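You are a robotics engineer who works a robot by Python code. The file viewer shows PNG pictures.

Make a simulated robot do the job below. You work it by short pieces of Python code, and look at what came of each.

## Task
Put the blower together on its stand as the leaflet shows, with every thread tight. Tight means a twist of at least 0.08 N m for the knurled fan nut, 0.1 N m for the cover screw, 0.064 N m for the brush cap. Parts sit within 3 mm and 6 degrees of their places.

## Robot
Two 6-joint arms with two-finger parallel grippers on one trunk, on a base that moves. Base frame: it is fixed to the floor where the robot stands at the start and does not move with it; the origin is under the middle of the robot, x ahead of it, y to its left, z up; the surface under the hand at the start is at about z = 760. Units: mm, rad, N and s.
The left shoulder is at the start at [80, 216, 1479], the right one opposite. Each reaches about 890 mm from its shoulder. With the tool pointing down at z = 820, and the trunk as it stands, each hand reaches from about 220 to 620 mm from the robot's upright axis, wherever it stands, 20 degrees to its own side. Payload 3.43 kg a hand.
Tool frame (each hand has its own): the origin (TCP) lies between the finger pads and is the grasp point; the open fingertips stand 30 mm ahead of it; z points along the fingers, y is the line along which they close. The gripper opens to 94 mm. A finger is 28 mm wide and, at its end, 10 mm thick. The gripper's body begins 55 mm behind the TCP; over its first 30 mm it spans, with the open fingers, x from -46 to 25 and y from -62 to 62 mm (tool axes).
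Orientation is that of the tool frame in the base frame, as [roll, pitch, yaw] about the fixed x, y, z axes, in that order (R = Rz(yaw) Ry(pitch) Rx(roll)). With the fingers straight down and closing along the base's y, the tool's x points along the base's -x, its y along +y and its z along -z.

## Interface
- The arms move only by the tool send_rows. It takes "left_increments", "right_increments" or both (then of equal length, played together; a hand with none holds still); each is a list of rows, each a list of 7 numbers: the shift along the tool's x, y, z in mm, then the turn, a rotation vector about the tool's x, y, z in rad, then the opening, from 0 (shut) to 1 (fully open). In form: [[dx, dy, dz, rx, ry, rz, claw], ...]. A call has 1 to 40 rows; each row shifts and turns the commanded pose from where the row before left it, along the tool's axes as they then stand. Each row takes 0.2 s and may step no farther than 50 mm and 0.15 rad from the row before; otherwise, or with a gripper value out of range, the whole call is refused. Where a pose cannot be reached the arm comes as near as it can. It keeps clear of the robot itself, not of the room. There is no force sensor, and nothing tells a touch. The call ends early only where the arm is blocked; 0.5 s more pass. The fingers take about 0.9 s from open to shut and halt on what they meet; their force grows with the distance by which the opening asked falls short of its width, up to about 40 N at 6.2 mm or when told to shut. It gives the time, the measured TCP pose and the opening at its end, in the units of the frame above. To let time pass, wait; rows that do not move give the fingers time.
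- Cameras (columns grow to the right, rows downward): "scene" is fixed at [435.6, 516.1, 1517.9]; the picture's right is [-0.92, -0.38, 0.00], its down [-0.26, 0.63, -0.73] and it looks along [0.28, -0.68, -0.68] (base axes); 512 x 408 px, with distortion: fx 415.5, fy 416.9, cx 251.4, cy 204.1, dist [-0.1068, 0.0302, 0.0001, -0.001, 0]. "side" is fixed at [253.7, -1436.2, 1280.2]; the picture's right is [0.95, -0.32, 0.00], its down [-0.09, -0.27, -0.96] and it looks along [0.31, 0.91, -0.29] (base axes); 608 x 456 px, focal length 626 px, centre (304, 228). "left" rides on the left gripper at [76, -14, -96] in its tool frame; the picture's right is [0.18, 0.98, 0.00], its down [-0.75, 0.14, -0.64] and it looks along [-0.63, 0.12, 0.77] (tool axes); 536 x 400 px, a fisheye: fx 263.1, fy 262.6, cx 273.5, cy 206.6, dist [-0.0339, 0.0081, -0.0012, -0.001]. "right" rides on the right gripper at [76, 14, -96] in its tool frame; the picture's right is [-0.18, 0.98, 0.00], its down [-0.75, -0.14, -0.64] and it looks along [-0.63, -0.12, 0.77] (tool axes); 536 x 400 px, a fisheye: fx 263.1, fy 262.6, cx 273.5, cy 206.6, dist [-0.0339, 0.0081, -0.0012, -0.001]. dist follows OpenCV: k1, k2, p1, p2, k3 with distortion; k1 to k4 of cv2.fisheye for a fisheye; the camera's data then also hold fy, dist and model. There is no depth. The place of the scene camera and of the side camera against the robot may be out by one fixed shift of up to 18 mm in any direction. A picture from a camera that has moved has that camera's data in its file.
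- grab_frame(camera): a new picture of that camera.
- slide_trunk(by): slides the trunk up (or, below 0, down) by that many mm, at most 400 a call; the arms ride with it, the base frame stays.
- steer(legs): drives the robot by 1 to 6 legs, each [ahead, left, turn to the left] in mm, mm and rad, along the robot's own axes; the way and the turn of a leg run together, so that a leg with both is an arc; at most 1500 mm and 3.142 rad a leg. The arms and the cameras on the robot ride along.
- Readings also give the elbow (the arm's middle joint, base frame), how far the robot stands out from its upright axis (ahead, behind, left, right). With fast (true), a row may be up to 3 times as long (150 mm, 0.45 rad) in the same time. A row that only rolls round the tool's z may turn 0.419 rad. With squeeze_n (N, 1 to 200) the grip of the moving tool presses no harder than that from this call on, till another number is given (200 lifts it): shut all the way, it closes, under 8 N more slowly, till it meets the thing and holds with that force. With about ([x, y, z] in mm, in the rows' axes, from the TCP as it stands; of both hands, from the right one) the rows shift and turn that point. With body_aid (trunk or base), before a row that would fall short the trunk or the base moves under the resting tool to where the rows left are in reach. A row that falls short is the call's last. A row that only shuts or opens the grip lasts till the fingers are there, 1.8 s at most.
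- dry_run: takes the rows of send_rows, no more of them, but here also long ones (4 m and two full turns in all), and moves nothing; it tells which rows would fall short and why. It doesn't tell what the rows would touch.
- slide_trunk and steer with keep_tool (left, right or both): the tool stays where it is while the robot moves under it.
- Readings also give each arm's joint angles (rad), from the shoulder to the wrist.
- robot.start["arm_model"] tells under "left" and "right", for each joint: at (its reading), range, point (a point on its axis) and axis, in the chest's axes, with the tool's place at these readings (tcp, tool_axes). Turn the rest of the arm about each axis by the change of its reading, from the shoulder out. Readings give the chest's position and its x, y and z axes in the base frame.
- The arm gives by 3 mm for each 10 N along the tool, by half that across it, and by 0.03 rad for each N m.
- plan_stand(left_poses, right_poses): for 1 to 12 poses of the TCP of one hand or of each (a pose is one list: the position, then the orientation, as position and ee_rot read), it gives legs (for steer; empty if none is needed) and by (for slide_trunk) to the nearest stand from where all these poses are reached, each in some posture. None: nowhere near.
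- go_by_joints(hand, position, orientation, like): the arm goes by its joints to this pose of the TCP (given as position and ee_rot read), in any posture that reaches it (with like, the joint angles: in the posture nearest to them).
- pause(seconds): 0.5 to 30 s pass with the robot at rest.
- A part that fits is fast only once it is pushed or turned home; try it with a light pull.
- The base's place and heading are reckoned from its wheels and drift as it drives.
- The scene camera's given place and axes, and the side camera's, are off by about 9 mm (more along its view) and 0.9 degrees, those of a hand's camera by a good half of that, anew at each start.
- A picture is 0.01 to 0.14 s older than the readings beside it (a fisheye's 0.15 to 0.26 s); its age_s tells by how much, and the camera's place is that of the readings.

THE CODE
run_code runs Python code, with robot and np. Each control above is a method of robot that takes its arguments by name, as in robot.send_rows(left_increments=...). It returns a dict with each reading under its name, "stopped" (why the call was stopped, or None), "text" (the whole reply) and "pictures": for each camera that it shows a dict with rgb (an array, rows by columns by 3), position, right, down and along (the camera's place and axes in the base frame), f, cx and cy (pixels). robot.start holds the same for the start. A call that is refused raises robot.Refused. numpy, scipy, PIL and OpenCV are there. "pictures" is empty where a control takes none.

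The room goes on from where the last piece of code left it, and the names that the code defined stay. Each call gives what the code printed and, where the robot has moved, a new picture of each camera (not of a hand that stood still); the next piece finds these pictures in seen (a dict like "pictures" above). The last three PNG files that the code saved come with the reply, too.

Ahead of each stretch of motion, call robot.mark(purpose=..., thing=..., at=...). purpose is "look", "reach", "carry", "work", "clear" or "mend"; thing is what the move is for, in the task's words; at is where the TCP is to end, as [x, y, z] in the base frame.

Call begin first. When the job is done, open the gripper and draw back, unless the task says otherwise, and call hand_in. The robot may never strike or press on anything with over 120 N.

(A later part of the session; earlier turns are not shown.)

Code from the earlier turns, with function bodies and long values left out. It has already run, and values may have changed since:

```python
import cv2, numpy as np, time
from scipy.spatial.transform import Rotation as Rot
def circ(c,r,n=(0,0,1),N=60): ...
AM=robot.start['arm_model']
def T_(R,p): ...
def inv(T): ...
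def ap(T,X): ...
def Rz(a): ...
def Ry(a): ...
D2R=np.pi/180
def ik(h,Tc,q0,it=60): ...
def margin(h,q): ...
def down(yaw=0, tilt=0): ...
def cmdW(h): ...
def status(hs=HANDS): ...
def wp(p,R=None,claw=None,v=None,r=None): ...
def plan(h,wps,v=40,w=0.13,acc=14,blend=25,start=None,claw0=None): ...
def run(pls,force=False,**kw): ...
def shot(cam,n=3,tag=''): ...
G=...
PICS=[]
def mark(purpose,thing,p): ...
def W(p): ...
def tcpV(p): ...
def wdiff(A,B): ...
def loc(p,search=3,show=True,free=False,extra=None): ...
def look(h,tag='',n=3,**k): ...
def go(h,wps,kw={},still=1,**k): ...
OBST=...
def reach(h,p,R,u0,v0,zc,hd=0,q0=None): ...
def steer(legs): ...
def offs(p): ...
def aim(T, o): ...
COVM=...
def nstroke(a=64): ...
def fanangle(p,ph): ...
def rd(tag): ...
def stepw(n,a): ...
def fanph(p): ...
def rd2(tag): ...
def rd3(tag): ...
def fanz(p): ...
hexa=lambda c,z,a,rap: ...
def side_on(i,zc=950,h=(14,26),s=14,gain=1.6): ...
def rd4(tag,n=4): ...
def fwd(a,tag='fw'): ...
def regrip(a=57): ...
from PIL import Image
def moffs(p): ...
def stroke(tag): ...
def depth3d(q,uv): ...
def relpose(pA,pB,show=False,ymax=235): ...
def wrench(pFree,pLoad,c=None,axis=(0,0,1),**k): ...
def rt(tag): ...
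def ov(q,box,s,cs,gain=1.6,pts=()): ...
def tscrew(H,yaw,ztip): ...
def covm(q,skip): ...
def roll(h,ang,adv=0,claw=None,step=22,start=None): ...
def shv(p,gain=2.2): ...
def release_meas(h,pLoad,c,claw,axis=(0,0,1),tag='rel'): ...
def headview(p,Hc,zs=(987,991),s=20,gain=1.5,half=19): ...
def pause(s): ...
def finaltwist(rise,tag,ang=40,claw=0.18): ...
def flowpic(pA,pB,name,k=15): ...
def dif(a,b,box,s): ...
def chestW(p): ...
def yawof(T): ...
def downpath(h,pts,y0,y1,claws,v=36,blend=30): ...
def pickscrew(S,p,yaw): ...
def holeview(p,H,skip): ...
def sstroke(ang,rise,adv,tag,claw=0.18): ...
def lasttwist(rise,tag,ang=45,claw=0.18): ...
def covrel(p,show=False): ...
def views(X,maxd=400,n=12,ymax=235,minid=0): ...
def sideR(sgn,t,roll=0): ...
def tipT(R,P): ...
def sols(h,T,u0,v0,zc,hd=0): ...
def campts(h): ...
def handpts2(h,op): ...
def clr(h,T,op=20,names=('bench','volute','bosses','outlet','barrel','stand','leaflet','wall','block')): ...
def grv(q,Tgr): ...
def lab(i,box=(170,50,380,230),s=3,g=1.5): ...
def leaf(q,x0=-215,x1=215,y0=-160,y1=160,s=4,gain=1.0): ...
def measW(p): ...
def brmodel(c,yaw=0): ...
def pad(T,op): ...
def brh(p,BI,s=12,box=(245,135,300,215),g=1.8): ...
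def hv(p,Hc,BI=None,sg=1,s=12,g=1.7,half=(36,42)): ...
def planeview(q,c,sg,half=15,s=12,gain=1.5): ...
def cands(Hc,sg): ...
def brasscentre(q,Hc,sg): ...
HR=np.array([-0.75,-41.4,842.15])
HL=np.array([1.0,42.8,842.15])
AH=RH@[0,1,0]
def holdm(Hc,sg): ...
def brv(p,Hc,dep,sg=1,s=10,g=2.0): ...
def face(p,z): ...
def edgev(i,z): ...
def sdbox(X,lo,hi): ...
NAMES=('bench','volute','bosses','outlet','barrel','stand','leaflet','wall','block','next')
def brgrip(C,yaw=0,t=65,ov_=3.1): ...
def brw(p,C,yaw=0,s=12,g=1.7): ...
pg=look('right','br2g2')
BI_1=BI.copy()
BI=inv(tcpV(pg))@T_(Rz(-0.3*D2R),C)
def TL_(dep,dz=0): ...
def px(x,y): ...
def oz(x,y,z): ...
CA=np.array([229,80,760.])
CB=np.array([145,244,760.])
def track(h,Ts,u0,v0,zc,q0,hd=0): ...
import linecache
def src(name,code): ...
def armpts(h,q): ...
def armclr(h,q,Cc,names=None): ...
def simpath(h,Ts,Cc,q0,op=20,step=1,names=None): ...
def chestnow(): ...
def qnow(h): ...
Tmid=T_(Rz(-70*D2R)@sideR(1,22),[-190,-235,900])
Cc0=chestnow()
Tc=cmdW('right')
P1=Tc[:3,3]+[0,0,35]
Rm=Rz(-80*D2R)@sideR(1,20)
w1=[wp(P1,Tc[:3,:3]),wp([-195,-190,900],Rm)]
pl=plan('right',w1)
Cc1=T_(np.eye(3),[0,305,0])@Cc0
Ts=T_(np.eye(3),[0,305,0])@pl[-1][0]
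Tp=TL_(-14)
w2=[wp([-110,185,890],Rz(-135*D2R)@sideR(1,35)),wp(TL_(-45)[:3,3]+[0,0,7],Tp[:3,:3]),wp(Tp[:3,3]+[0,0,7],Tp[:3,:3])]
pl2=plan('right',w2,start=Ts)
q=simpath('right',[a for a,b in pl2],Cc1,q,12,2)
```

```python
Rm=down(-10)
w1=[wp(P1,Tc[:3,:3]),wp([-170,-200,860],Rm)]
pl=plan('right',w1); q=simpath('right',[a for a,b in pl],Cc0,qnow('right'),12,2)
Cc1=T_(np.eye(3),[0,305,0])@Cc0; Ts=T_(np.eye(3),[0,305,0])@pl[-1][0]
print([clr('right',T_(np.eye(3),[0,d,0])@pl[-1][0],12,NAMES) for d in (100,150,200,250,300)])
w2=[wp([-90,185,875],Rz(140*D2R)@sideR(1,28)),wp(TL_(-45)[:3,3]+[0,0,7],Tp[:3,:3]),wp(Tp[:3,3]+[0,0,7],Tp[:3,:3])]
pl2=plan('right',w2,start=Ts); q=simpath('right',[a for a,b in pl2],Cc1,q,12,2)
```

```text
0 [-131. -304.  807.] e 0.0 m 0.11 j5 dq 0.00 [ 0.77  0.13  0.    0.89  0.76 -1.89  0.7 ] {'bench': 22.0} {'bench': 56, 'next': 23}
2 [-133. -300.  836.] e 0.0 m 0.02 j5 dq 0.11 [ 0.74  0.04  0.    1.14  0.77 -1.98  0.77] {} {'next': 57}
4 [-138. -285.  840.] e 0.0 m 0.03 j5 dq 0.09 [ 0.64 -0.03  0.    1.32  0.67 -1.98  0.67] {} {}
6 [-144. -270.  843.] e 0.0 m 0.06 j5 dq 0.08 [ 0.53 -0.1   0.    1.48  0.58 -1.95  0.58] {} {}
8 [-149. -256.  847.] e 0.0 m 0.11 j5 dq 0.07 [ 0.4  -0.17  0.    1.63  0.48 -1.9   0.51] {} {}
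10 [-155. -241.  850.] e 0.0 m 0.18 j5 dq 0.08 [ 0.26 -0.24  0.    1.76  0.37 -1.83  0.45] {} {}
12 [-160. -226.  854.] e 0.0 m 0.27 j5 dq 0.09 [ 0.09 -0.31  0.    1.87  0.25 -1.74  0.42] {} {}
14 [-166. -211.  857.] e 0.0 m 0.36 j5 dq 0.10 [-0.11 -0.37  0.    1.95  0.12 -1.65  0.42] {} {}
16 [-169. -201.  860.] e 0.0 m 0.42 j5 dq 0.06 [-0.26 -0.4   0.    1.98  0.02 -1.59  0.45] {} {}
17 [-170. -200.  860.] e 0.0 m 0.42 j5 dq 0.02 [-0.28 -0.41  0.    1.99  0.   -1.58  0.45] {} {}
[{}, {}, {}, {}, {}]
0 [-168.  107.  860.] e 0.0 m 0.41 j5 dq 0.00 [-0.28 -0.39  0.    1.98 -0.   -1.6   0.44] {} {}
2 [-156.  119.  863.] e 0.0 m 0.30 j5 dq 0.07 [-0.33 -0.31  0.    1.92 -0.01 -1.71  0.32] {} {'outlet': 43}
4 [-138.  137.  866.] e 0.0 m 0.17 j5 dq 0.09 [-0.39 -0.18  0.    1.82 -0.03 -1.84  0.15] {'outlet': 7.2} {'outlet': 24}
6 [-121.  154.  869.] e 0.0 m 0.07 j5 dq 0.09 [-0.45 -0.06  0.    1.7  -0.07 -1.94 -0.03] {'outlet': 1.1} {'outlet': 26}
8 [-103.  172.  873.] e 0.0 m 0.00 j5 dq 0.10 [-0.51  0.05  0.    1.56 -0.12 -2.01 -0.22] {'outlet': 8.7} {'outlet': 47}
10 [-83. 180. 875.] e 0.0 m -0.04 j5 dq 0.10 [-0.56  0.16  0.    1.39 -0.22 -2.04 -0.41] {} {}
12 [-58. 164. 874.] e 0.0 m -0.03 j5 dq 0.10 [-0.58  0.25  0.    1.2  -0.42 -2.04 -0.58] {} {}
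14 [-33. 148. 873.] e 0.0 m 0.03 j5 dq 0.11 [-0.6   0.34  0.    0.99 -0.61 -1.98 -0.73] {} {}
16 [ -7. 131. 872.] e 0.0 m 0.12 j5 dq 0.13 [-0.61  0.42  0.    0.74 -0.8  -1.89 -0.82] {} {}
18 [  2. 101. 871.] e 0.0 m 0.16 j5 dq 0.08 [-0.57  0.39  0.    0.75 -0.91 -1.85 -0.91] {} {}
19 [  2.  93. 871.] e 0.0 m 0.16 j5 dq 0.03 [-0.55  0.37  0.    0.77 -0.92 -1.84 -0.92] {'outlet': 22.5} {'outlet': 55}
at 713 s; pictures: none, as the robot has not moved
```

```python
P1=Tc[:3,3]+[0,0,16]
Rm=Ry(-10*D2R)@down(-10)
w1=[wp(P1,Tc[:3,:3]),wp([-150,-250,850],Ry(-5*D2R)@Rz(40*D2R)@sideR(1,25)),wp([-165,-150,860],Rm)]
pl=plan('right',w1,blend=15); q=simpath('right',[a for a,b in pl],Cc0,qnow('right'),12,2)
Cc1=T_(np.eye(3),[0,305,0])@Cc0; Ts=T_(np.eye(3),[0,305,0])@pl[-1][0]
print([clr('right',T_(np.eye(3),[0,d,0])@pl[-1][0],12,NAMES) for d in (50,100,150,200,250,300)])
w2=[wp([-105,205,868],Ry(-16*D2R)@Rz(135*D2R)@sideR(1,25)),wp(TL_(-50)[:3,3]+[0,0,7],Tp[:3,:3]),wp(Tp[:3,3]+[0,0,7],Tp[:3,:3])]
pl2=plan('right',w2,start=Ts); q=simpath('right',[a for a,b in pl2],Cc1,q,12,2)
```

```text
0 [-131. -304.  808.] e 0.0 m 0.11 j5 dq 0.00 [ 0.77  0.12  0.    0.9   0.76 -1.9   0.71] {'bench': 22.4} {'bench': 56, 'next': 23}
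2 [-134. -296.  821.] e 0.0 m 0.08 j5 dq 0.12 [ 0.71  0.04  0.    1.13  0.71 -1.93  0.73] {} {'next': 53}
4 [-139. -283.  830.] e 0.0 m 0.09 j5 dq 0.11 [ 0.59 -0.06  0.    1.37  0.6  -1.92  0.7 ] {} {}
6 [-143. -269.  838.] e 0.0 m 0.12 j5 dq 0.09 [ 0.46 -0.14  0.    1.57  0.48 -1.88  0.67] {} {}
8 [-148. -255.  847.] e 0.0 m 0.18 j5 dq 0.08 [ 0.29 -0.21  0.    1.73  0.34 -1.83  0.66] {} {}
10 [-153. -232.  852.] e 0.0 m 0.27 j5 dq 0.10 [ 0.1  -0.29  0.    1.85  0.24 -1.73  0.65] {} {}
12 [-157. -203.  855.] e 0.0 m 0.40 j5 dq 0.11 [-0.11 -0.36  0.    1.93  0.15 -1.61  0.65] {} {}
14 [-161. -173.  858.] e 0.0 m 0.52 j5 dq 0.13 [-0.36 -0.41  0.    1.98  0.03 -1.49  0.69] {} {}
16 [-165. -153.  860.] e 0.0 m 0.57 j3 dq 0.07 [-0.54 -0.42  0.    1.99 -0.08 -1.43  0.74] {} {}
17 [-165. -150.  860.] e 0.0 m 0.57 j3 dq 0.02 [-0.56 -0.43  0.    1.99 -0.09 -1.42  0.74] {} {}
[{}, {}, {}, {}, {}, {}]
0 [-164.  156.  860.] e 0.0 m 0.58 j5 dq 0.00 [-0.56 -0.42  0.    1.99 -0.09 -1.43  0.72] {} {}
2 [-153.  165.  862.] e 0.0 m 0.48 j5 dq 0.09 [-0.57 -0.34  0.    1.95 -0.1  -1.53  0.57] {} {}
4 [-139.  177.  864.] e 0.0 m 0.35 j5 dq 0.10 [-0.6  -0.24  0.    1.87 -0.12 -1.65  0.36] {} {}
6 [-124.  189.  865.] e 0.0 m 0.25 j5 dq 0.10 [-0.63 -0.14  0.    1.78 -0.15 -1.75  0.16] {} {}
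8 [-109.  202.  867.] e 0.0 m 0.18 j5 dq 0.10 [-0.67 -0.04  0.    1.67 -0.2  -1.83 -0.05] {} {}
10 [-88. 193. 869.] e 0.0 m 0.10 j5 dq 0.10 [-0.66  0.06  0.    1.52 -0.3  -1.91 -0.26] {} {}
12 [-64. 176. 869.] e 0.0 m 0.05 j5 dq 0.10 [-0.64  0.17  0.    1.33 -0.44 -1.95 -0.45] {} {}
14 [-40. 160. 870.] e 0.0 m 0.05 j5 dq 0.11 [-0.64  0.27  0.    1.11 -0.59 -1.95 -0.63] {} {}
16 [-16. 143. 871.] e 0.0 m 0.10 j5 dq 0.13 [-0.63  0.37  0.    0.86 -0.74 -1.91 -0.76] {} {}
18 [  2. 120. 871.] e 0.0 m 0.16 j5 dq 0.06 [-0.6   0.44  0.    0.66 -0.87 -1.85 -0.86] {} {}
20 [  2.  93. 871.] e 0.0 m 0.16 j5 dq 0.03 [-0.55  0.37  0.    0.77 -0.92 -1.84 -0.92] {'outlet': 22.5} {'outlet': 55}
at 713 s; pictures: none, as the robot has not moved
```

```python
mark('carry','second carbon brush',TL_(-14)[:3,3])
pl=plan('right',w1,blend=15)
run({'right':pl}); print(G['r']['right_grip_width'])
ch=chestnow(); print(ch[:3,3], yawof(ch[:3,:3]) if False else np.degrees(np.arctan2(ch[1,0],ch[0,0])))
if G['r']['right_grip_width']>10.5:
    d=ch[:3,:3].T@(np.array([-452,262,ch[2,3]])-ch[:3,3]); print(d)
    r=steer([[float(d[0]),float(d[1]),0.0]]); print(r['stopped'],r['text'][:300])
    p=shot('right',tag='stand3'); loc(p,search=12,free=True); print(offs(p)); status()
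```

```text
11.8
[-449.2   -40.7  1445.58] -0.11823084988117472
[ -3.43 302.68   0.22]
None time_s: 719.8
left_position: [893.9, 162.5, 944.4]
left_ee_rot: [3.134, -0.006, 2.313]
left_grip_width: 42.0
left_joint angles: [0.178, 0.096, 0.0, 1.777, -0.007, -1.873, -0.529]
left_elbow: [594.1, 257.2, 1086.2]
right_position: [555.0, -105.8, 851.6]
right_ee_rot: [3.109, 0.169, 2.487]
right_grip_
pic 446 right n 297 rms 0.08 sd [0.06 0.07 0.04] tcp [-170.49  154.93  852.84] vis-meas [-1.2  5.5  1.1 -1.5 -1.8 -1.1] vis-cmd [-3.2  1.6 -6.9  0.3  0.1 -0.5]
[-3.24  1.65 -6.95  0.28  0.1  -0.52]
left cmd [  6.22 543.94 939.79] meas-cmd [0.45 0.3  4.55] rot(mrad,W) [ 8.5  2.5 -1.8] grip 42.0 q [0.178, 0.096, 0.0, 1.777, -0.007, -1.873, -0.529]
right cmd [-167.25  153.28  859.79] meas-cmd [-2.05 -3.89 -8.08] rot(mrad,W) [1.7 1.9 0.6] grip 11.8 q [-0.56, -0.433, 0.0, 1.972, -0.089, -1.393, 0.74]
t 719.8 chest [-452.35  257.36 1446.47]
at 720 s; pictures: scene, right, left, side
```

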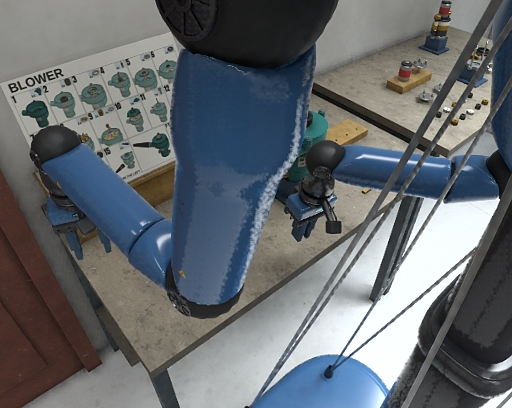

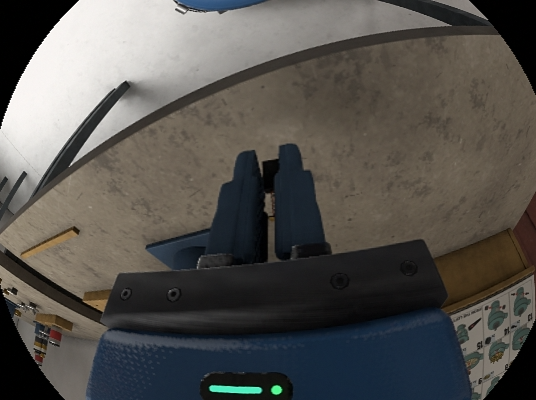

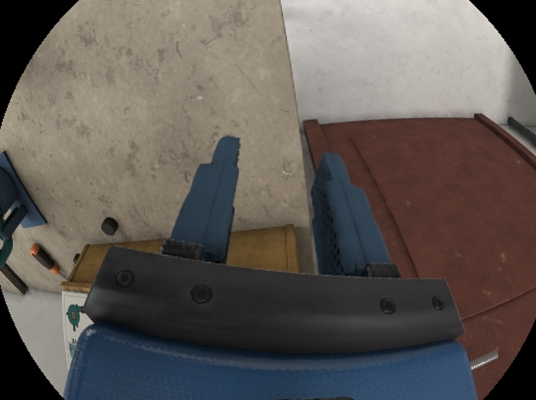

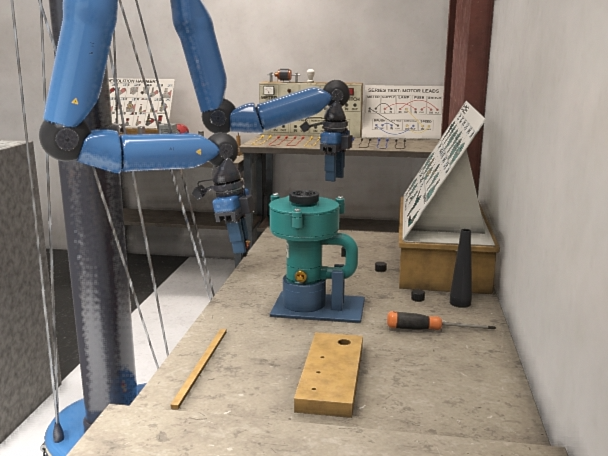

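```python
pL=shot('left',tag='stand3'); loc(pL,search=12,free=True)
G['TWO'][-1]=T_(np.eye(3),[-0.8,4.3,0])@G['TWO'][-1]
print(offs(p),offs(pL))
o=np.array([-1,-1,-7.5,0,0,0.])
Tp=aim(TL_(-25),o)
w2=[wp([-105,205,868],Ry(-16*D2R)@Rz(135*D2R)@sideR(1,25)),wp(aim(TL_(-55),o)[:3,3],Tp[:3,:3]),wp(Tp[:3,3],Tp[:3,:3],v=20)]
pl2=plan('right',w2); q=simpath('right',[a for a,b in pl2],chestnow(),qnow('right'),12,4)
go('right',w2,still=4)
p=look('right','br2pre'); print(offs(p)); print(wdiff(tcpV(p),TL_(-25)))
Image.fromarray(np.hstack(hv(p,HL,BI,-1))).save('a.png')
```

```text
pic 447 left n 317 rms 0.07 sd [0.09 0.12 0.12] tcp [  5.31 548.01 943.12] vis-meas [-1.4  3.8 -1.2 -1.5 -3.5 -1.5] vis-cmd [-0.9  4.1  3.3  7.  -1.  -3.3]
[-2.44 -2.65 -6.95  0.28  0.1  -0.52] [-0.12 -0.22  3.33  6.98 -1.02 -3.29]
0 [-167.  159.  860.] e 0.0 m 0.57 j5 dq 0.00 [-0.58 -0.41  0.    1.98 -0.1  -1.43  0.73] {} {}
4 [-140.  179.  863.] e 0.0 m 0.35 j5 dq 0.11 [-0.6  -0.23  0.    1.86 -0.12 -1.66  0.36] {} {}
8 [-108.  202.  868.] e 0.0 m 0.18 j5 dq 0.11 [-0.66 -0.03  0.    1.66 -0.21 -1.83 -0.06] {} {}
12 [-62. 177. 869.] e 0.0 m 0.06 j5 dq 0.10 [-0.64  0.19  0.    1.29 -0.45 -1.95 -0.46] {} {}
16 [-13. 146. 871.] e 0.0 m 0.11 j5 dq 0.15 [-0.63  0.41  0.    0.78 -0.75 -1.9  -0.75] {} {}
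20 [  3. 105. 872.] e 0.0 m 0.17 j5 dq 0.04 [-0.57  0.42  0.    0.69 -0.9  -1.84 -0.88] {} {}
pic 448 right n 180 rms 0.07 sd [0.11 0.1  0.06] tcp [  0.91 101.6  863.52] vis-meas [-0.2 -0.2 -1.4  1.5  0.  -0.8] vis-cmd [-2.4 -3.8 -8.2  3.8  2.9 -0.7]
[-2.43 -3.81 -8.15  3.83  2.92 -0.72]
[-1.43 -2.81 -0.65  3.83  2.92 -0.72]
at 725 s; pictures: scene, right, side, a.png
```

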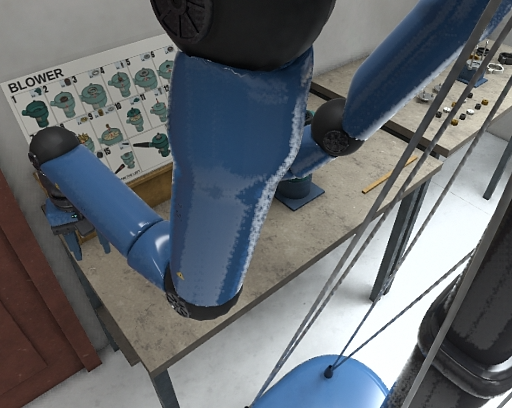

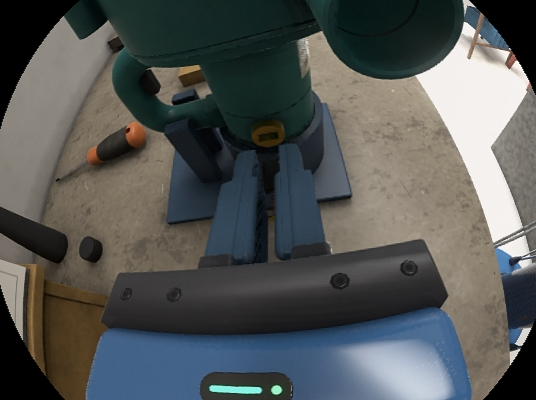

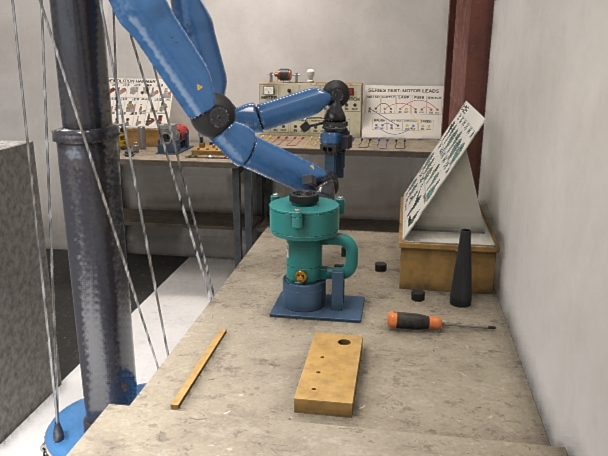

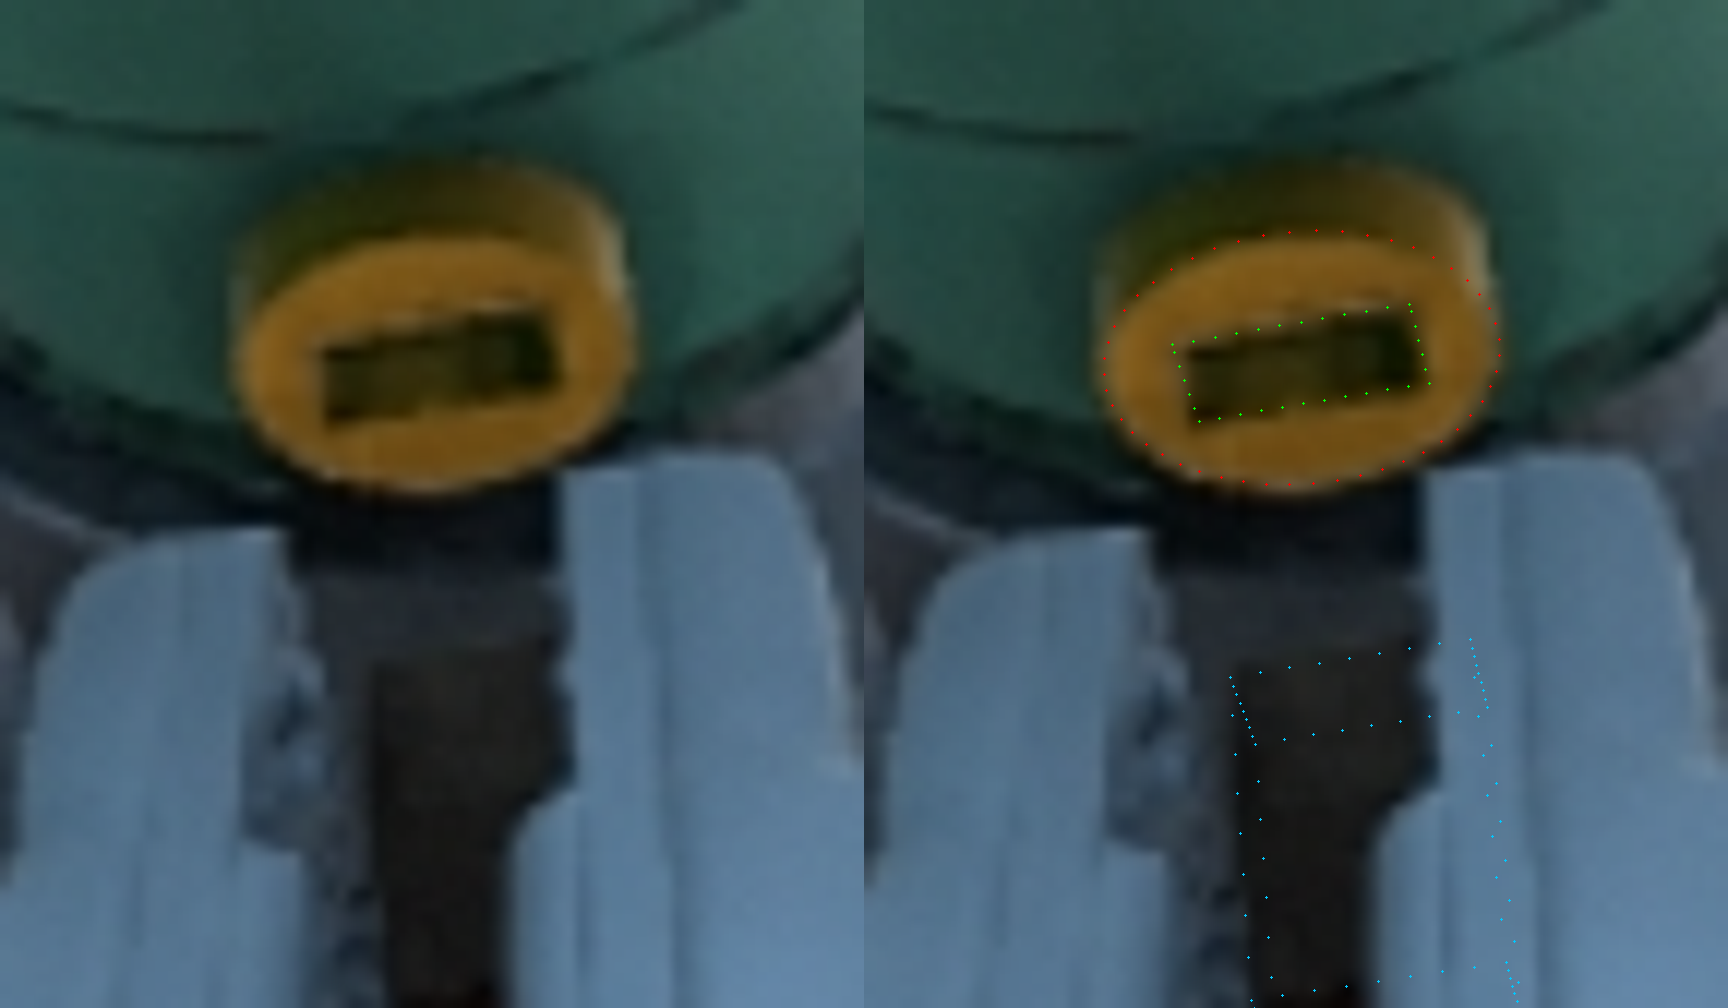

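```python
print(brasscentre(W(p),HL,-1))
box=(245,140,305,225)
PI={q['id']:q for q in PICS if 'id' in q}
ims=[ov(W(x),box,9,[ap(tcpV(x)@BI,B) for B in brmodel([0,0,0])],gain=g) for x,g in ((pg,1.7),(PI[446],3),(p,3.2))]
Image.fromarray(np.hstack(ims)).save('a.png')
p448=p
o=offs(p); Tp=aim(TL_(-2.2),o); print(clr('right',TL_(-2),12,NAMES))
go('right',[wp(Tp[:3,3],Tp[:3,:3])],still=4,v=12)
p=look('right','br2pre2'); print(offs(p)); print(wdiff(tcpV(p),TL_(-2.2))); print((tcpV(p)@BI)[:3,3]-HL)
Image.fromarray(np.hstack(hv(p,HL,BI,-1,g=2.4))).save('b.png')
```

```text
(np.float64(-0.10239943644484457), np.float64(-0.4743775496847585), np.float64(103.56601562499999))
{'outlet': 12.9, 'barrel': 14.3, 'stand': 23.3}
pic 449 right n 133 rms 0.08 sd [0.15 0.13 0.07] tcp [  1.01  81.35 864.21] vis-meas [-0.7 -0.4 -0.4  0.4  0.2 -1.9] vis-cmd [-3.3 -4.1 -8.1  2.5  0.4 -1.6]
[-3.28 -4.09 -8.12  2.51  0.45 -1.55]
[-0.85 -0.27  0.03 -1.32 -2.47 -0.83]
[-0.78  1.9   0.08]
at 726 s; pictures: scene, right, side, a.png, b.png
```

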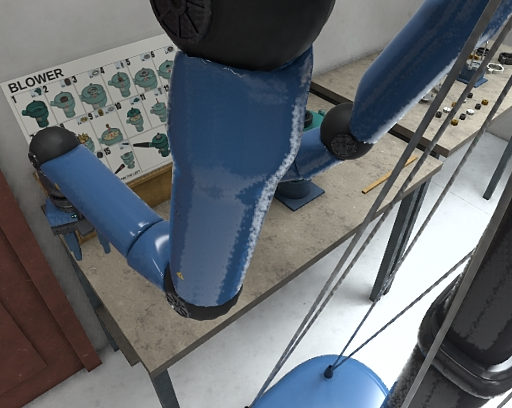

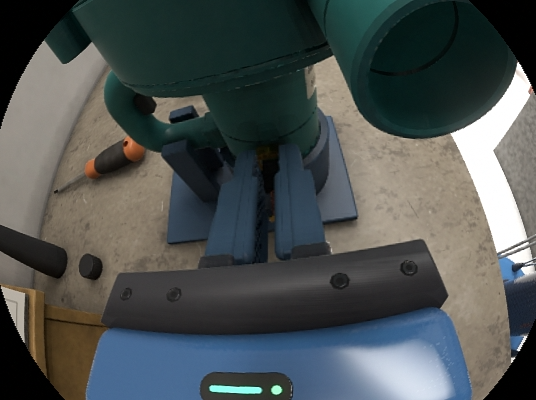

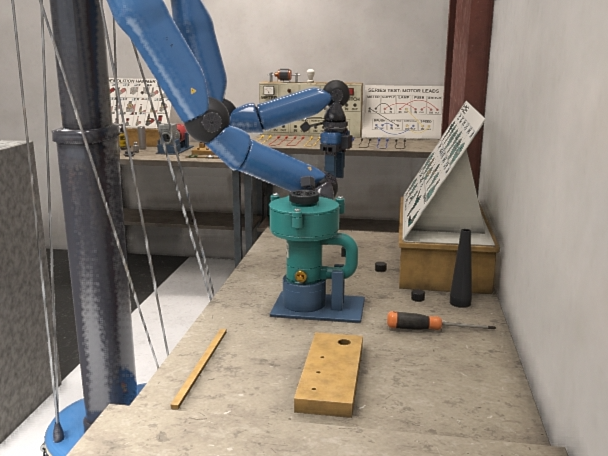

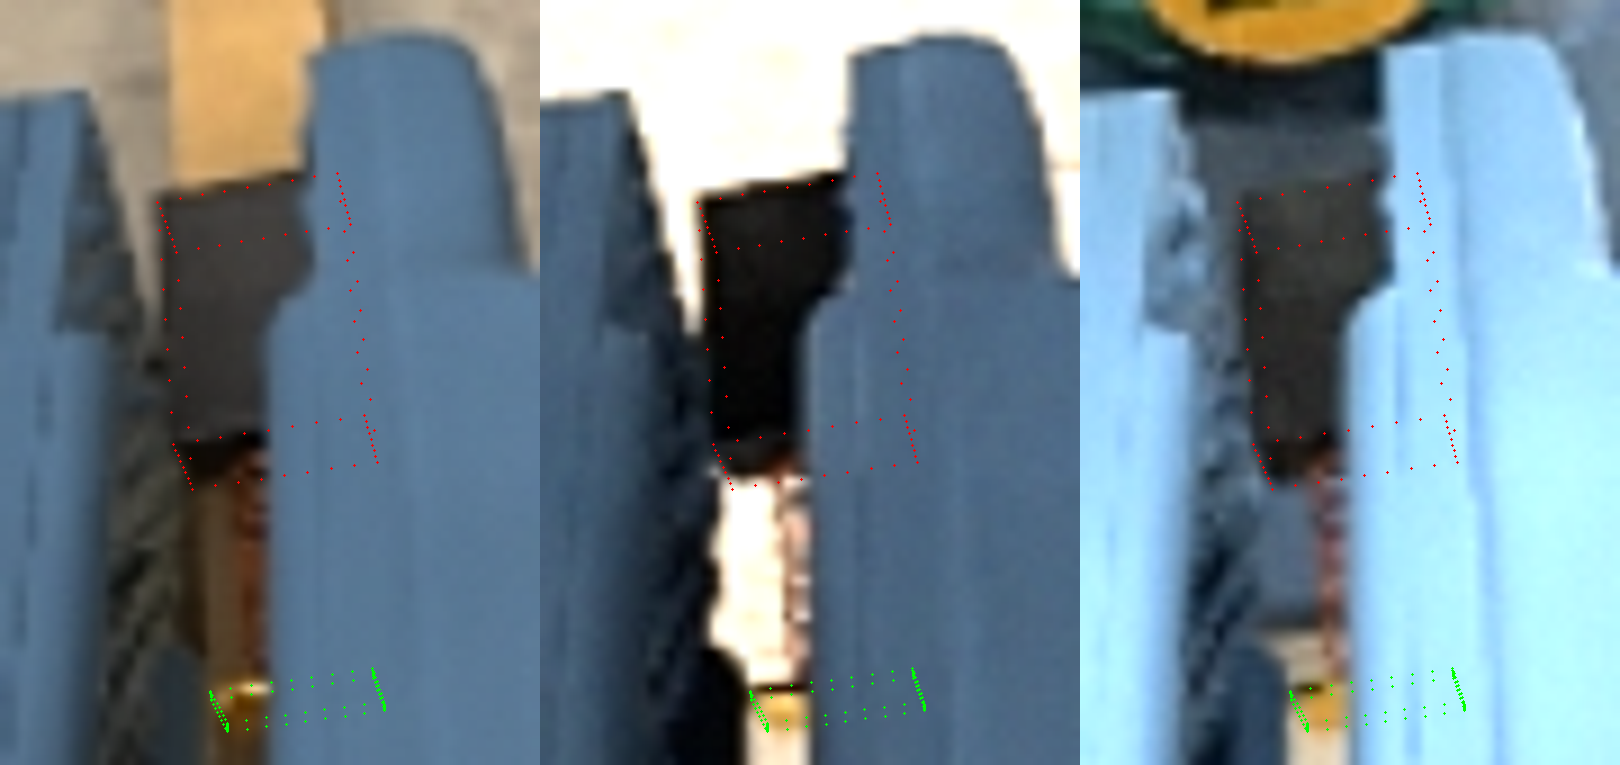

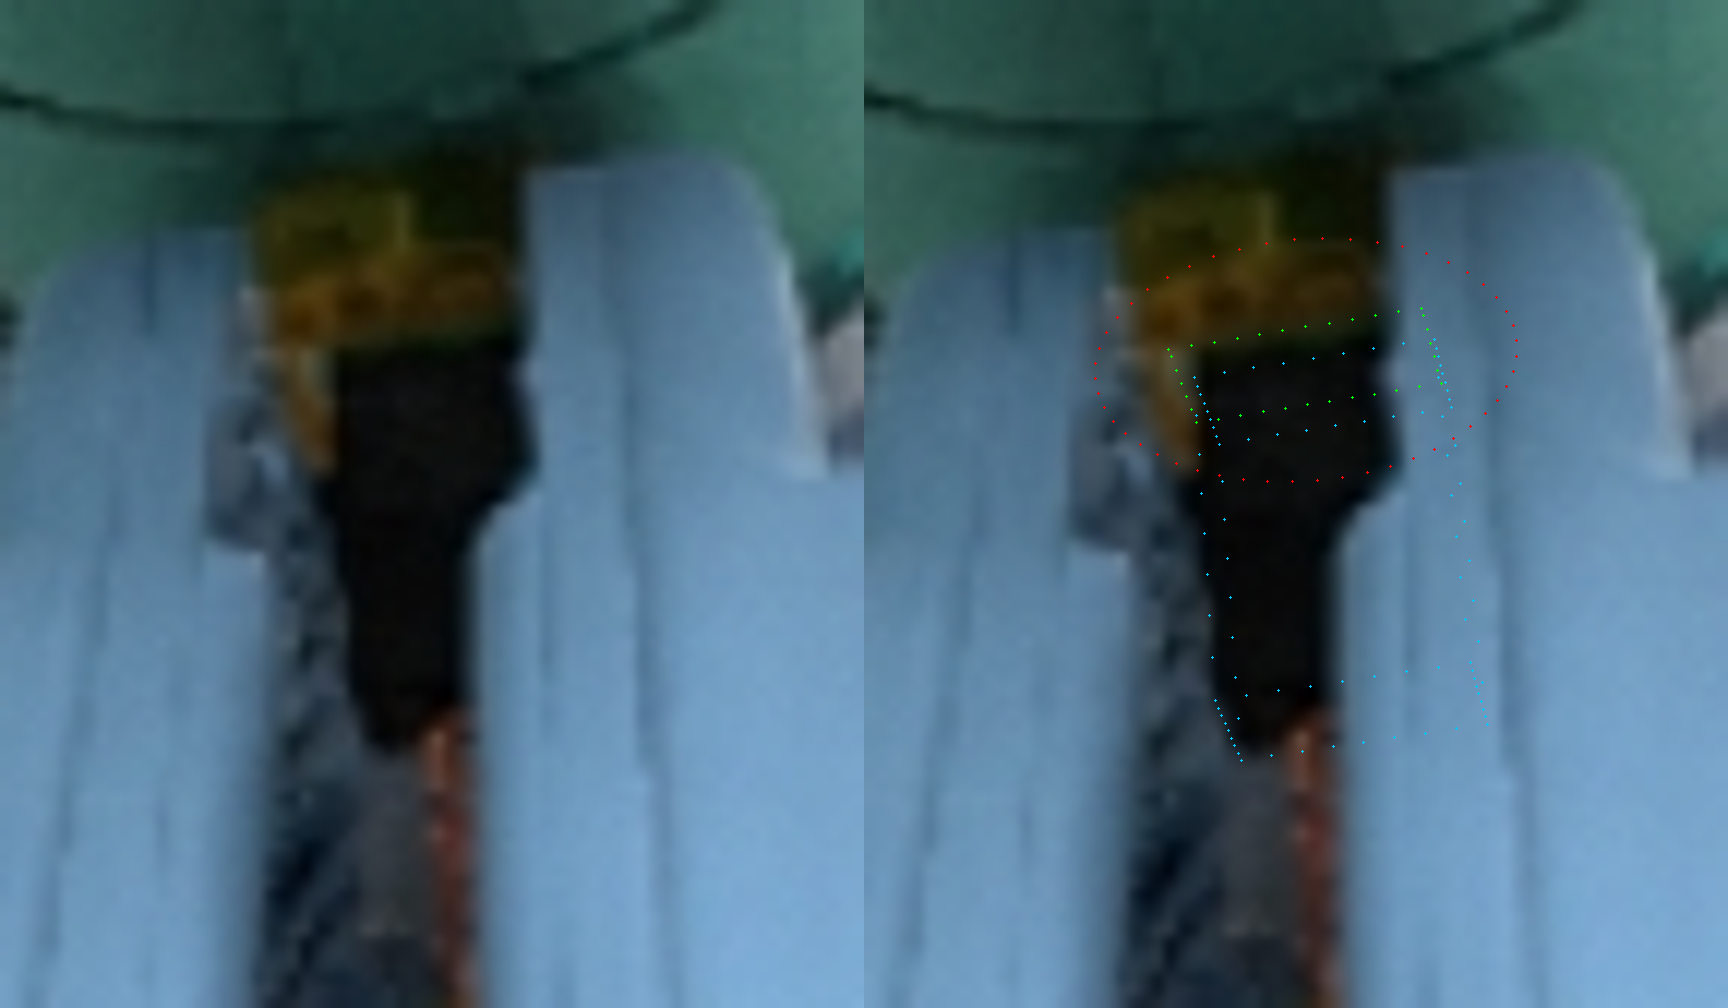

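```python
PI={q['id']:q for q in PICS if 'id' in q}
print([(i,PI[i]['cam'],PI[i]['tag']) for i in range(418,450)])
b=views(HL,400,12,235,415)
for i in (431,432):
    if PI[i]['cam']=='right':
        print(i,PI[i]['tag'],brasscentre(W(PI[i]),HR,1),(tcpV(PI[i])@BI_1)[:3,3]-HR)
ims=[ov(W(PI[i]),box,9,[ap(tcpV(PI[i])@B_,B) for B in brmodel([0,0,0])],gain=g) for i,B_,g in ((430,BI_1,2),(431,BI_1,2),(448,BI,3.2))]
Image.fromarray(np.hstack(ims)).save('a.png')
```

```text
[(418, 'left', 'grov2'), (419, 'left', 'grin'), (420, 'left', 'grpress'), (421, 'left', 'grpull'), (422, 'left', 'grs0'), (423, 'left', 'grtw'), (424, 'left', 'grpull2'), (425, 'left', 'parked'), (426, 'right', 'br1h'), (427, 'right', 'br1d'), (428, 'right', 'br1g'), (429, 'right', 'br1up'), (430, 'right', 'br1pre'), (431, 'left', 'holdL'), (432, 'right', 'br1m'), (433, 'right', 'br1in'), (434, 'right', 'br1rel'), (435, 'right', 'br1back'), (436, 'right', 'br1push'), (437, 'right', 'br1push2'), (438, 'right', 'br1done'), (439, 'right', 'br2h'), (440, 'right', 'br2g'), (441, 'right', 'br2set'), (442, 'right', 'br2re'), (443, 'right', 'br2g2'), (444, 'scene', ''), (445, 'side', ''), (446, 'right', 'stand3'), (447, 'left', 'stand3'), (448, 'right', 'br2pre'), (449, 'right', 'br2pre2')]
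(164, 449, 'right', 'br2pre2', array([271., 161.]), array([-15., 138., 976.]))
(176, 448, 'right', 'br2pre', array([268., 136.]), array([-14., 158., 976.]))
(215, 434, 'right', 'br1rel', array([265.,  88.]), array([  13., -125.,  977.]))
(217, 437, 'right', 'br1push2', array([264.,  83.]), array([  13., -129.,  974.]))
(218, 436, 'right', 'br1push', array([264.,  80.]), array([  13., -131.,  973.]))
(220, 433, 'right', 'br1in', array([265.,  82.]), array([  12., -132.,  976.]))
(224, 432, 'right', 'br1m', array([264.,  79.]), array([  13., -138.,  976.]))
(230, 430, 'right', 'br1pre', array([266.,  69.]), array([  14., -147.,  972.]))
(236, 435, 'right', 'br1back', array([263.,  63.]), array([  12., -155.,  971.]))
(241, 438, 'right', 'br1done', array([263.,  63.]), array([  12., -159.,  973.]))
(267, 423, 'left', 'grtw', array([298.,  60.]), array([ -39.,   65., 1105.]))
(267, 424, 'left', 'grpull2', array([298.,  60.]), array([ -38.,   65., 1105.]))
432 br1m (np.float64(-0.8066594549457223), np.float64(1.6760819541607548), np.float64(39.36376262626263)) [ 0.73 -2.6  -0.16]
at 726 s; pictures: a.png
```

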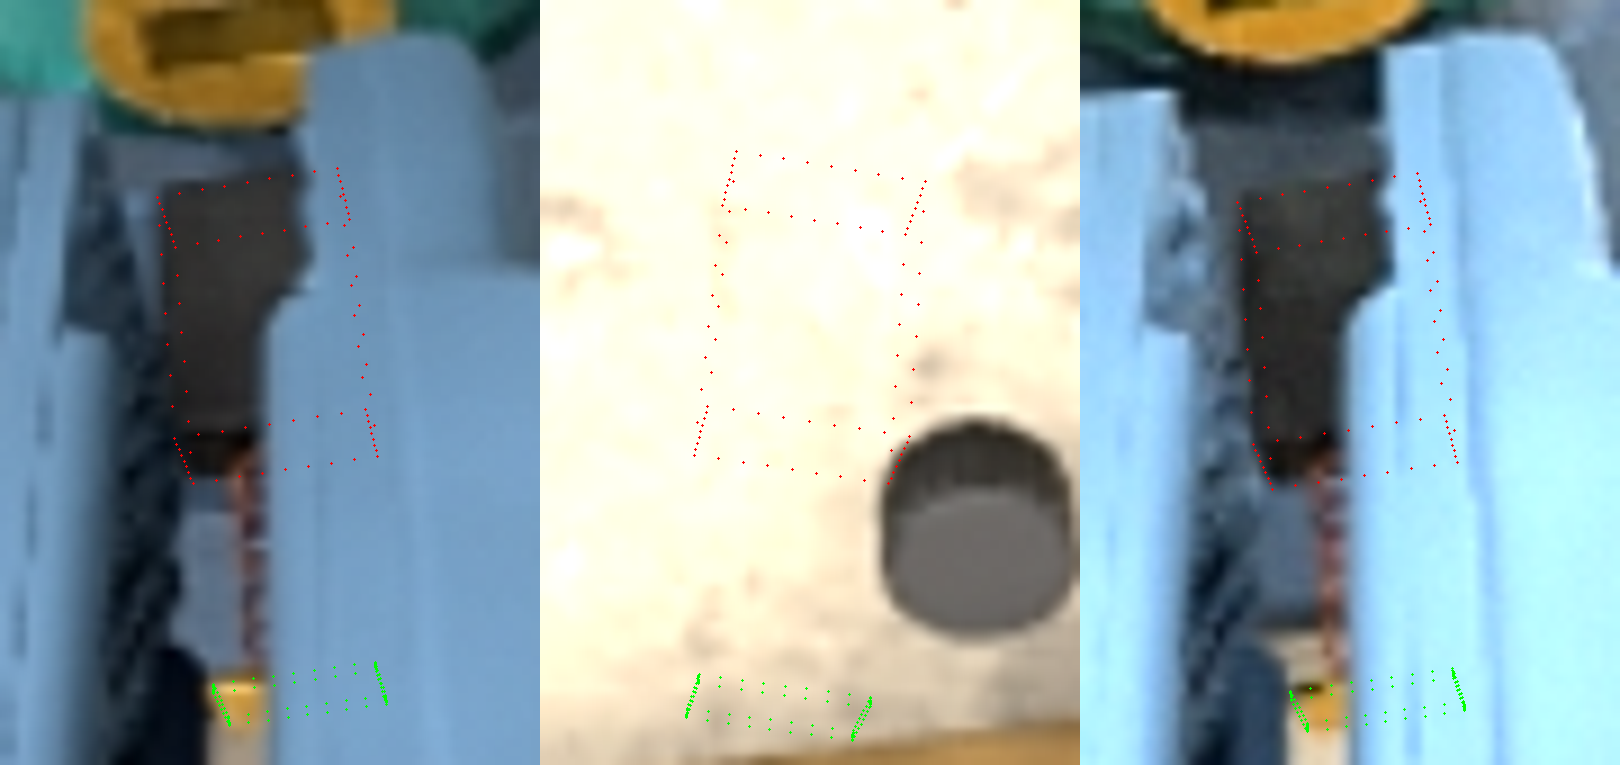

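```python
print(brasscentre(W(PI[430]),HR,1), brasscentre(W(PI[448]),HL,-1), brasscentre(W(PI[431]),HL,-1), W(PI[431])['position'])
print(COVM)
ims=[]
for i in (430,448):
    q=W(PI[i]); ims.append(ov(q,(100,0,440,200),4,[circ([0,0,925],68,N=150),circ([0,0,868],33,N=90),circ([0,0,824],40,N=90)],gain=2.2))
Image.fromarray(np.vstack(ims)).save('a.png')
```

```text
(np.float64(-0.7823042655417114), np.float64(0.08324354916526361), np.float64(69.34167651694246)) (np.float64(-0.10239943644484457), np.float64(-0.4743775496847585), np.float64(103.56601562499999)) (np.float64(0.24208597130015216), np.float64(-0.04162665472464097), np.float64(107.90860507246377)) [ -64.46  254.01 1034.46]
[((0, 0, 0), 67.76, [(135, 225), (255, 285), (75, 105)], -1, (-1, 0.6, 0.4)), ((0, 0, 19.5), 22.0, [(125, 235), (-55, 55)], 1, None), ((np.float64(76.0), np.float64(0.0), 6.0), 3.45, (0, 360), 1, None), ((np.float64(-37.999999999999986), np.float64(65.81793068761735), 6.0), 3.45, (0, 360), 1, None), ((np.float64(-38.000000000000036), np.float64(-65.81793068761732), 6.0), 3.45, (0, 360), 1, None)]
at 726 s; pictures: a.png
```

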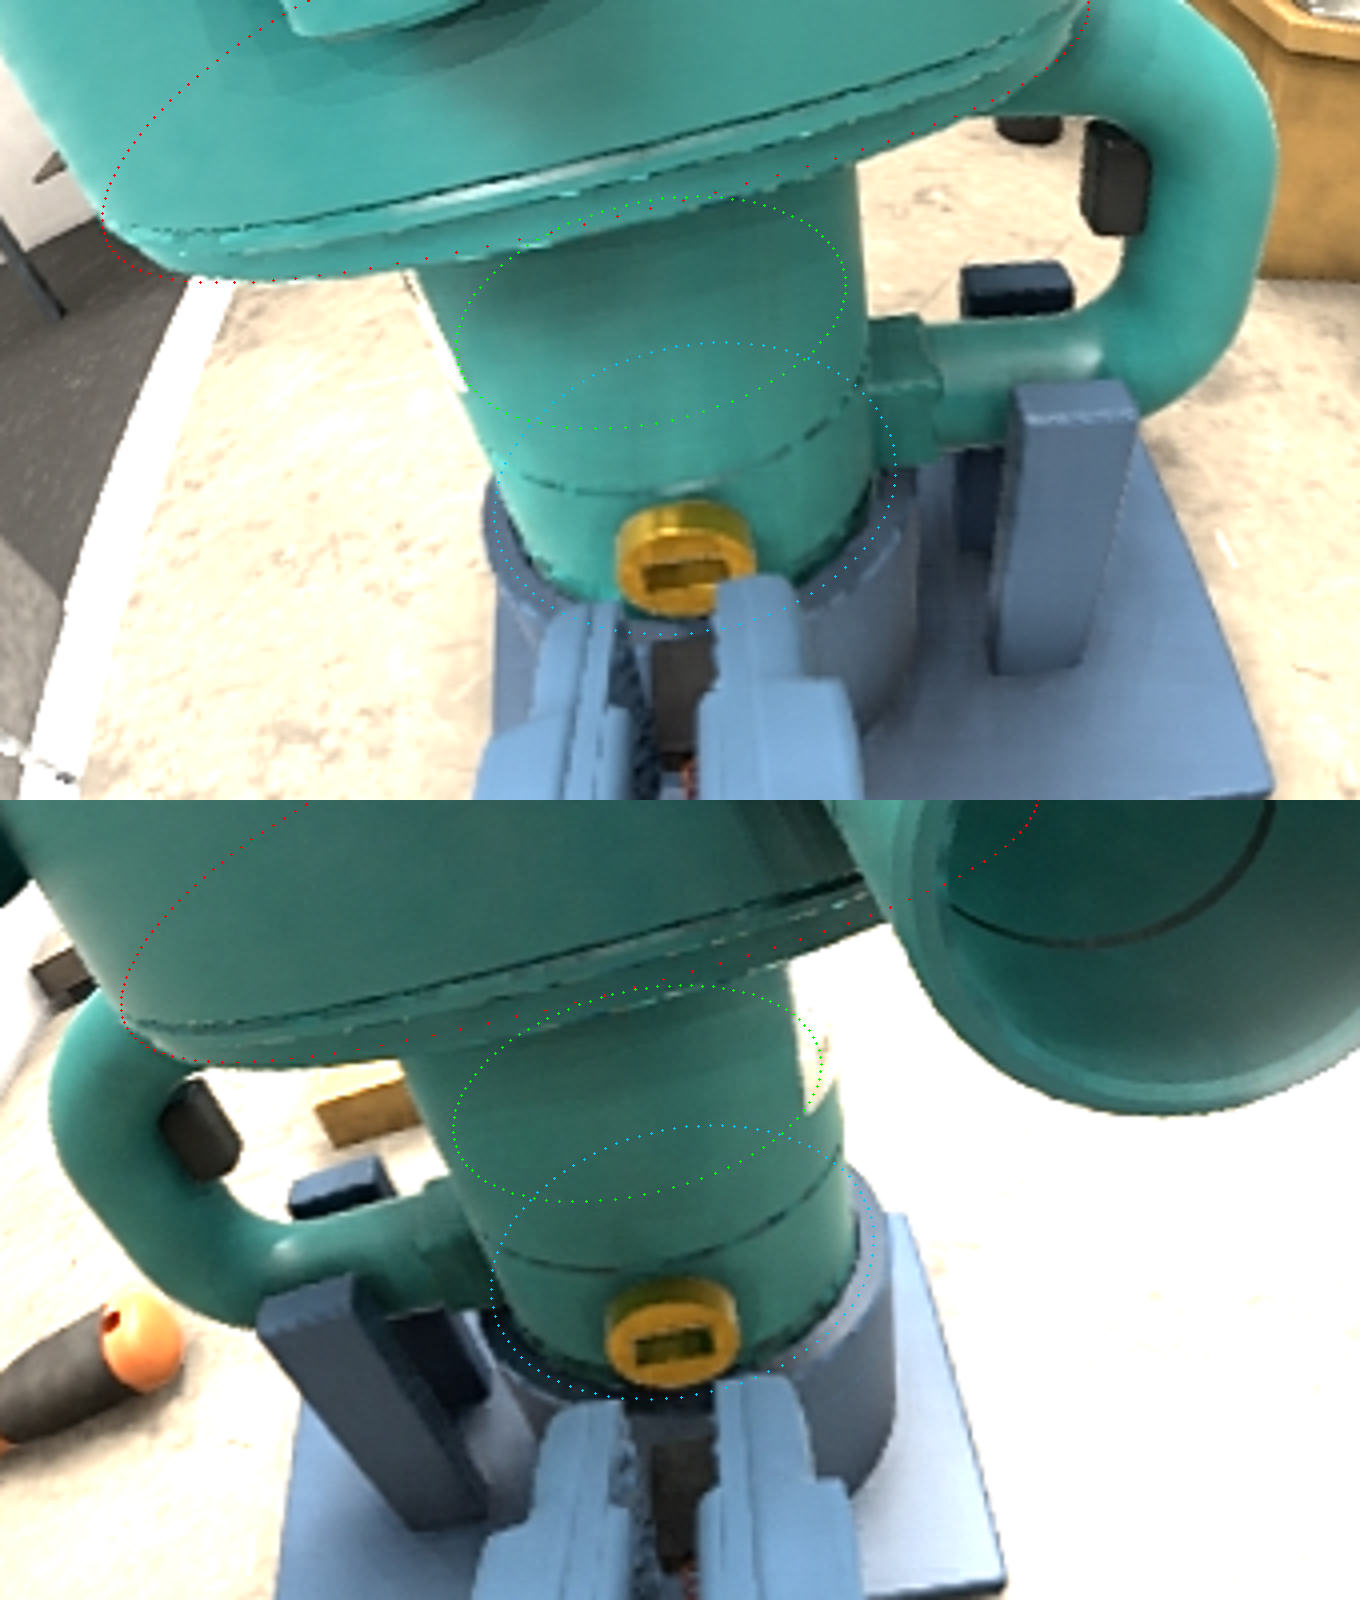

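```python
HL=np.array([0.9,43.15,842.1])
o=offs(p); Tp=aim(TL_(-0.6,-0.05),o)
go('right',[wp(Tp[:3,3],Tp[:3,:3])],still=4,v=8)
p=look('right','br2m'); print(offs(p)); print((tcpV(p)@BI)[:3,3]-HL)
Image.fromarray(np.hstack(hv(p,HL,BI,-1,g=3))).save('b.png')
```

```text
pic 450 right n 140 rms 0.08 sd [0.15 0.13 0.07] tcp [  2.14  80.93 864.02] vis-meas [-0.4 -1.2 -0.9  0.7 -0.2 -1.9] vis-cmd [-2.9 -3.5 -8.2  1.5 -2.4 -2.5]
[-2.88 -3.53 -8.17  1.46 -2.42 -2.46]
[ 0.45  1.14 -0.07]
at 727 s; pictures: scene, side, b.png
```

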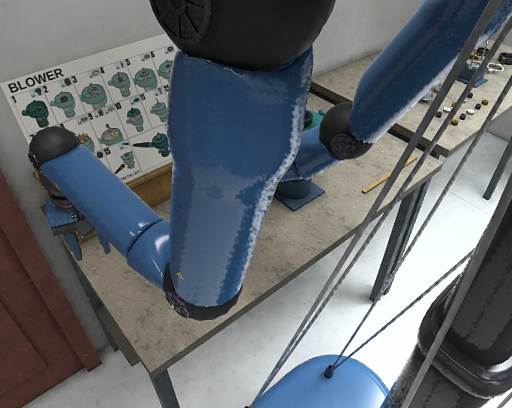

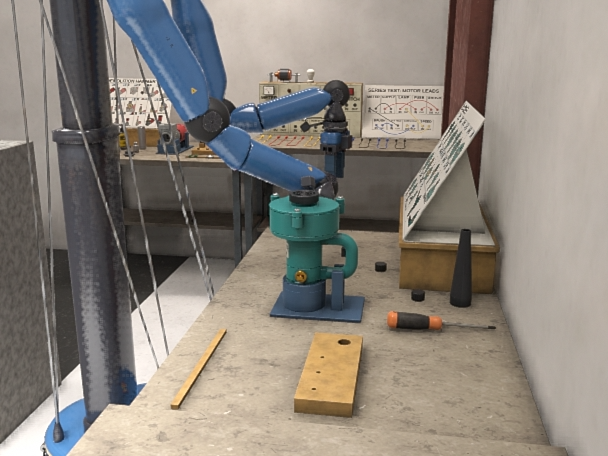

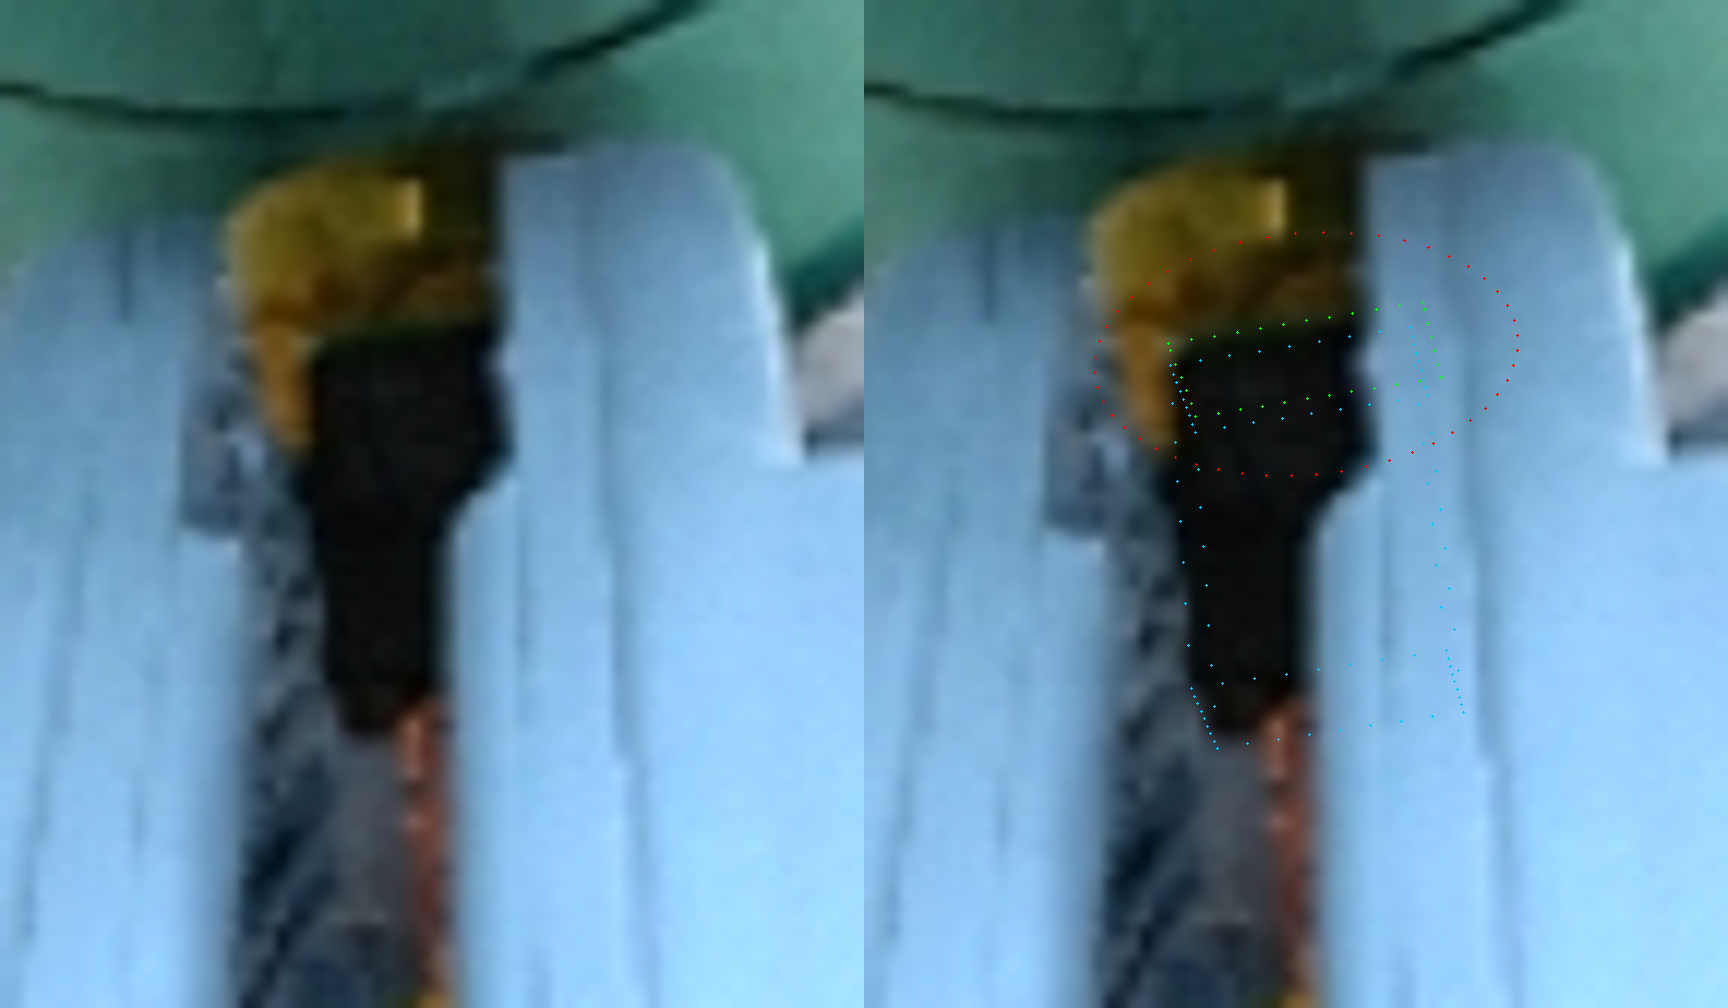

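```python
Tc=cmdW('right'); P0=Tc[:3,3]; R=Tc[:3,:3]
mark('work','second carbon brush',TL_(9.6)[:3,3])
pl=[(T_(R,P0+np.array([-0.3,0,0])-AH*d),0.0) for d in (0.2,0.7,1.5,2.5,3.5,4.5,4.5,4.5,4.5)]
run({'right':pl})
p=look('right','br2in'); print(offs(p)); print((tcpV(p)@BI)[:3,3]-HL)
Image.fromarray(np.hstack(hv(p,HL,BI,-1,g=3))).save('b.png')
```

```text
pic 451 right n 128 rms 0.08 sd [0.15 0.13 0.07] tcp [  2.01  76.22 863.59] vis-meas [-0.9 -2.1 -1.4 -0.7  0.4 -1.1] vis-cmd [-2.6 -3.7 -8.6  3.1 -1.9 -2.6]
[-2.61 -3.74 -8.6   3.08 -1.9  -2.62]
[ 0.3  -3.54 -0.56]
at 729 s; pictures: scene, right, side, b.png
```

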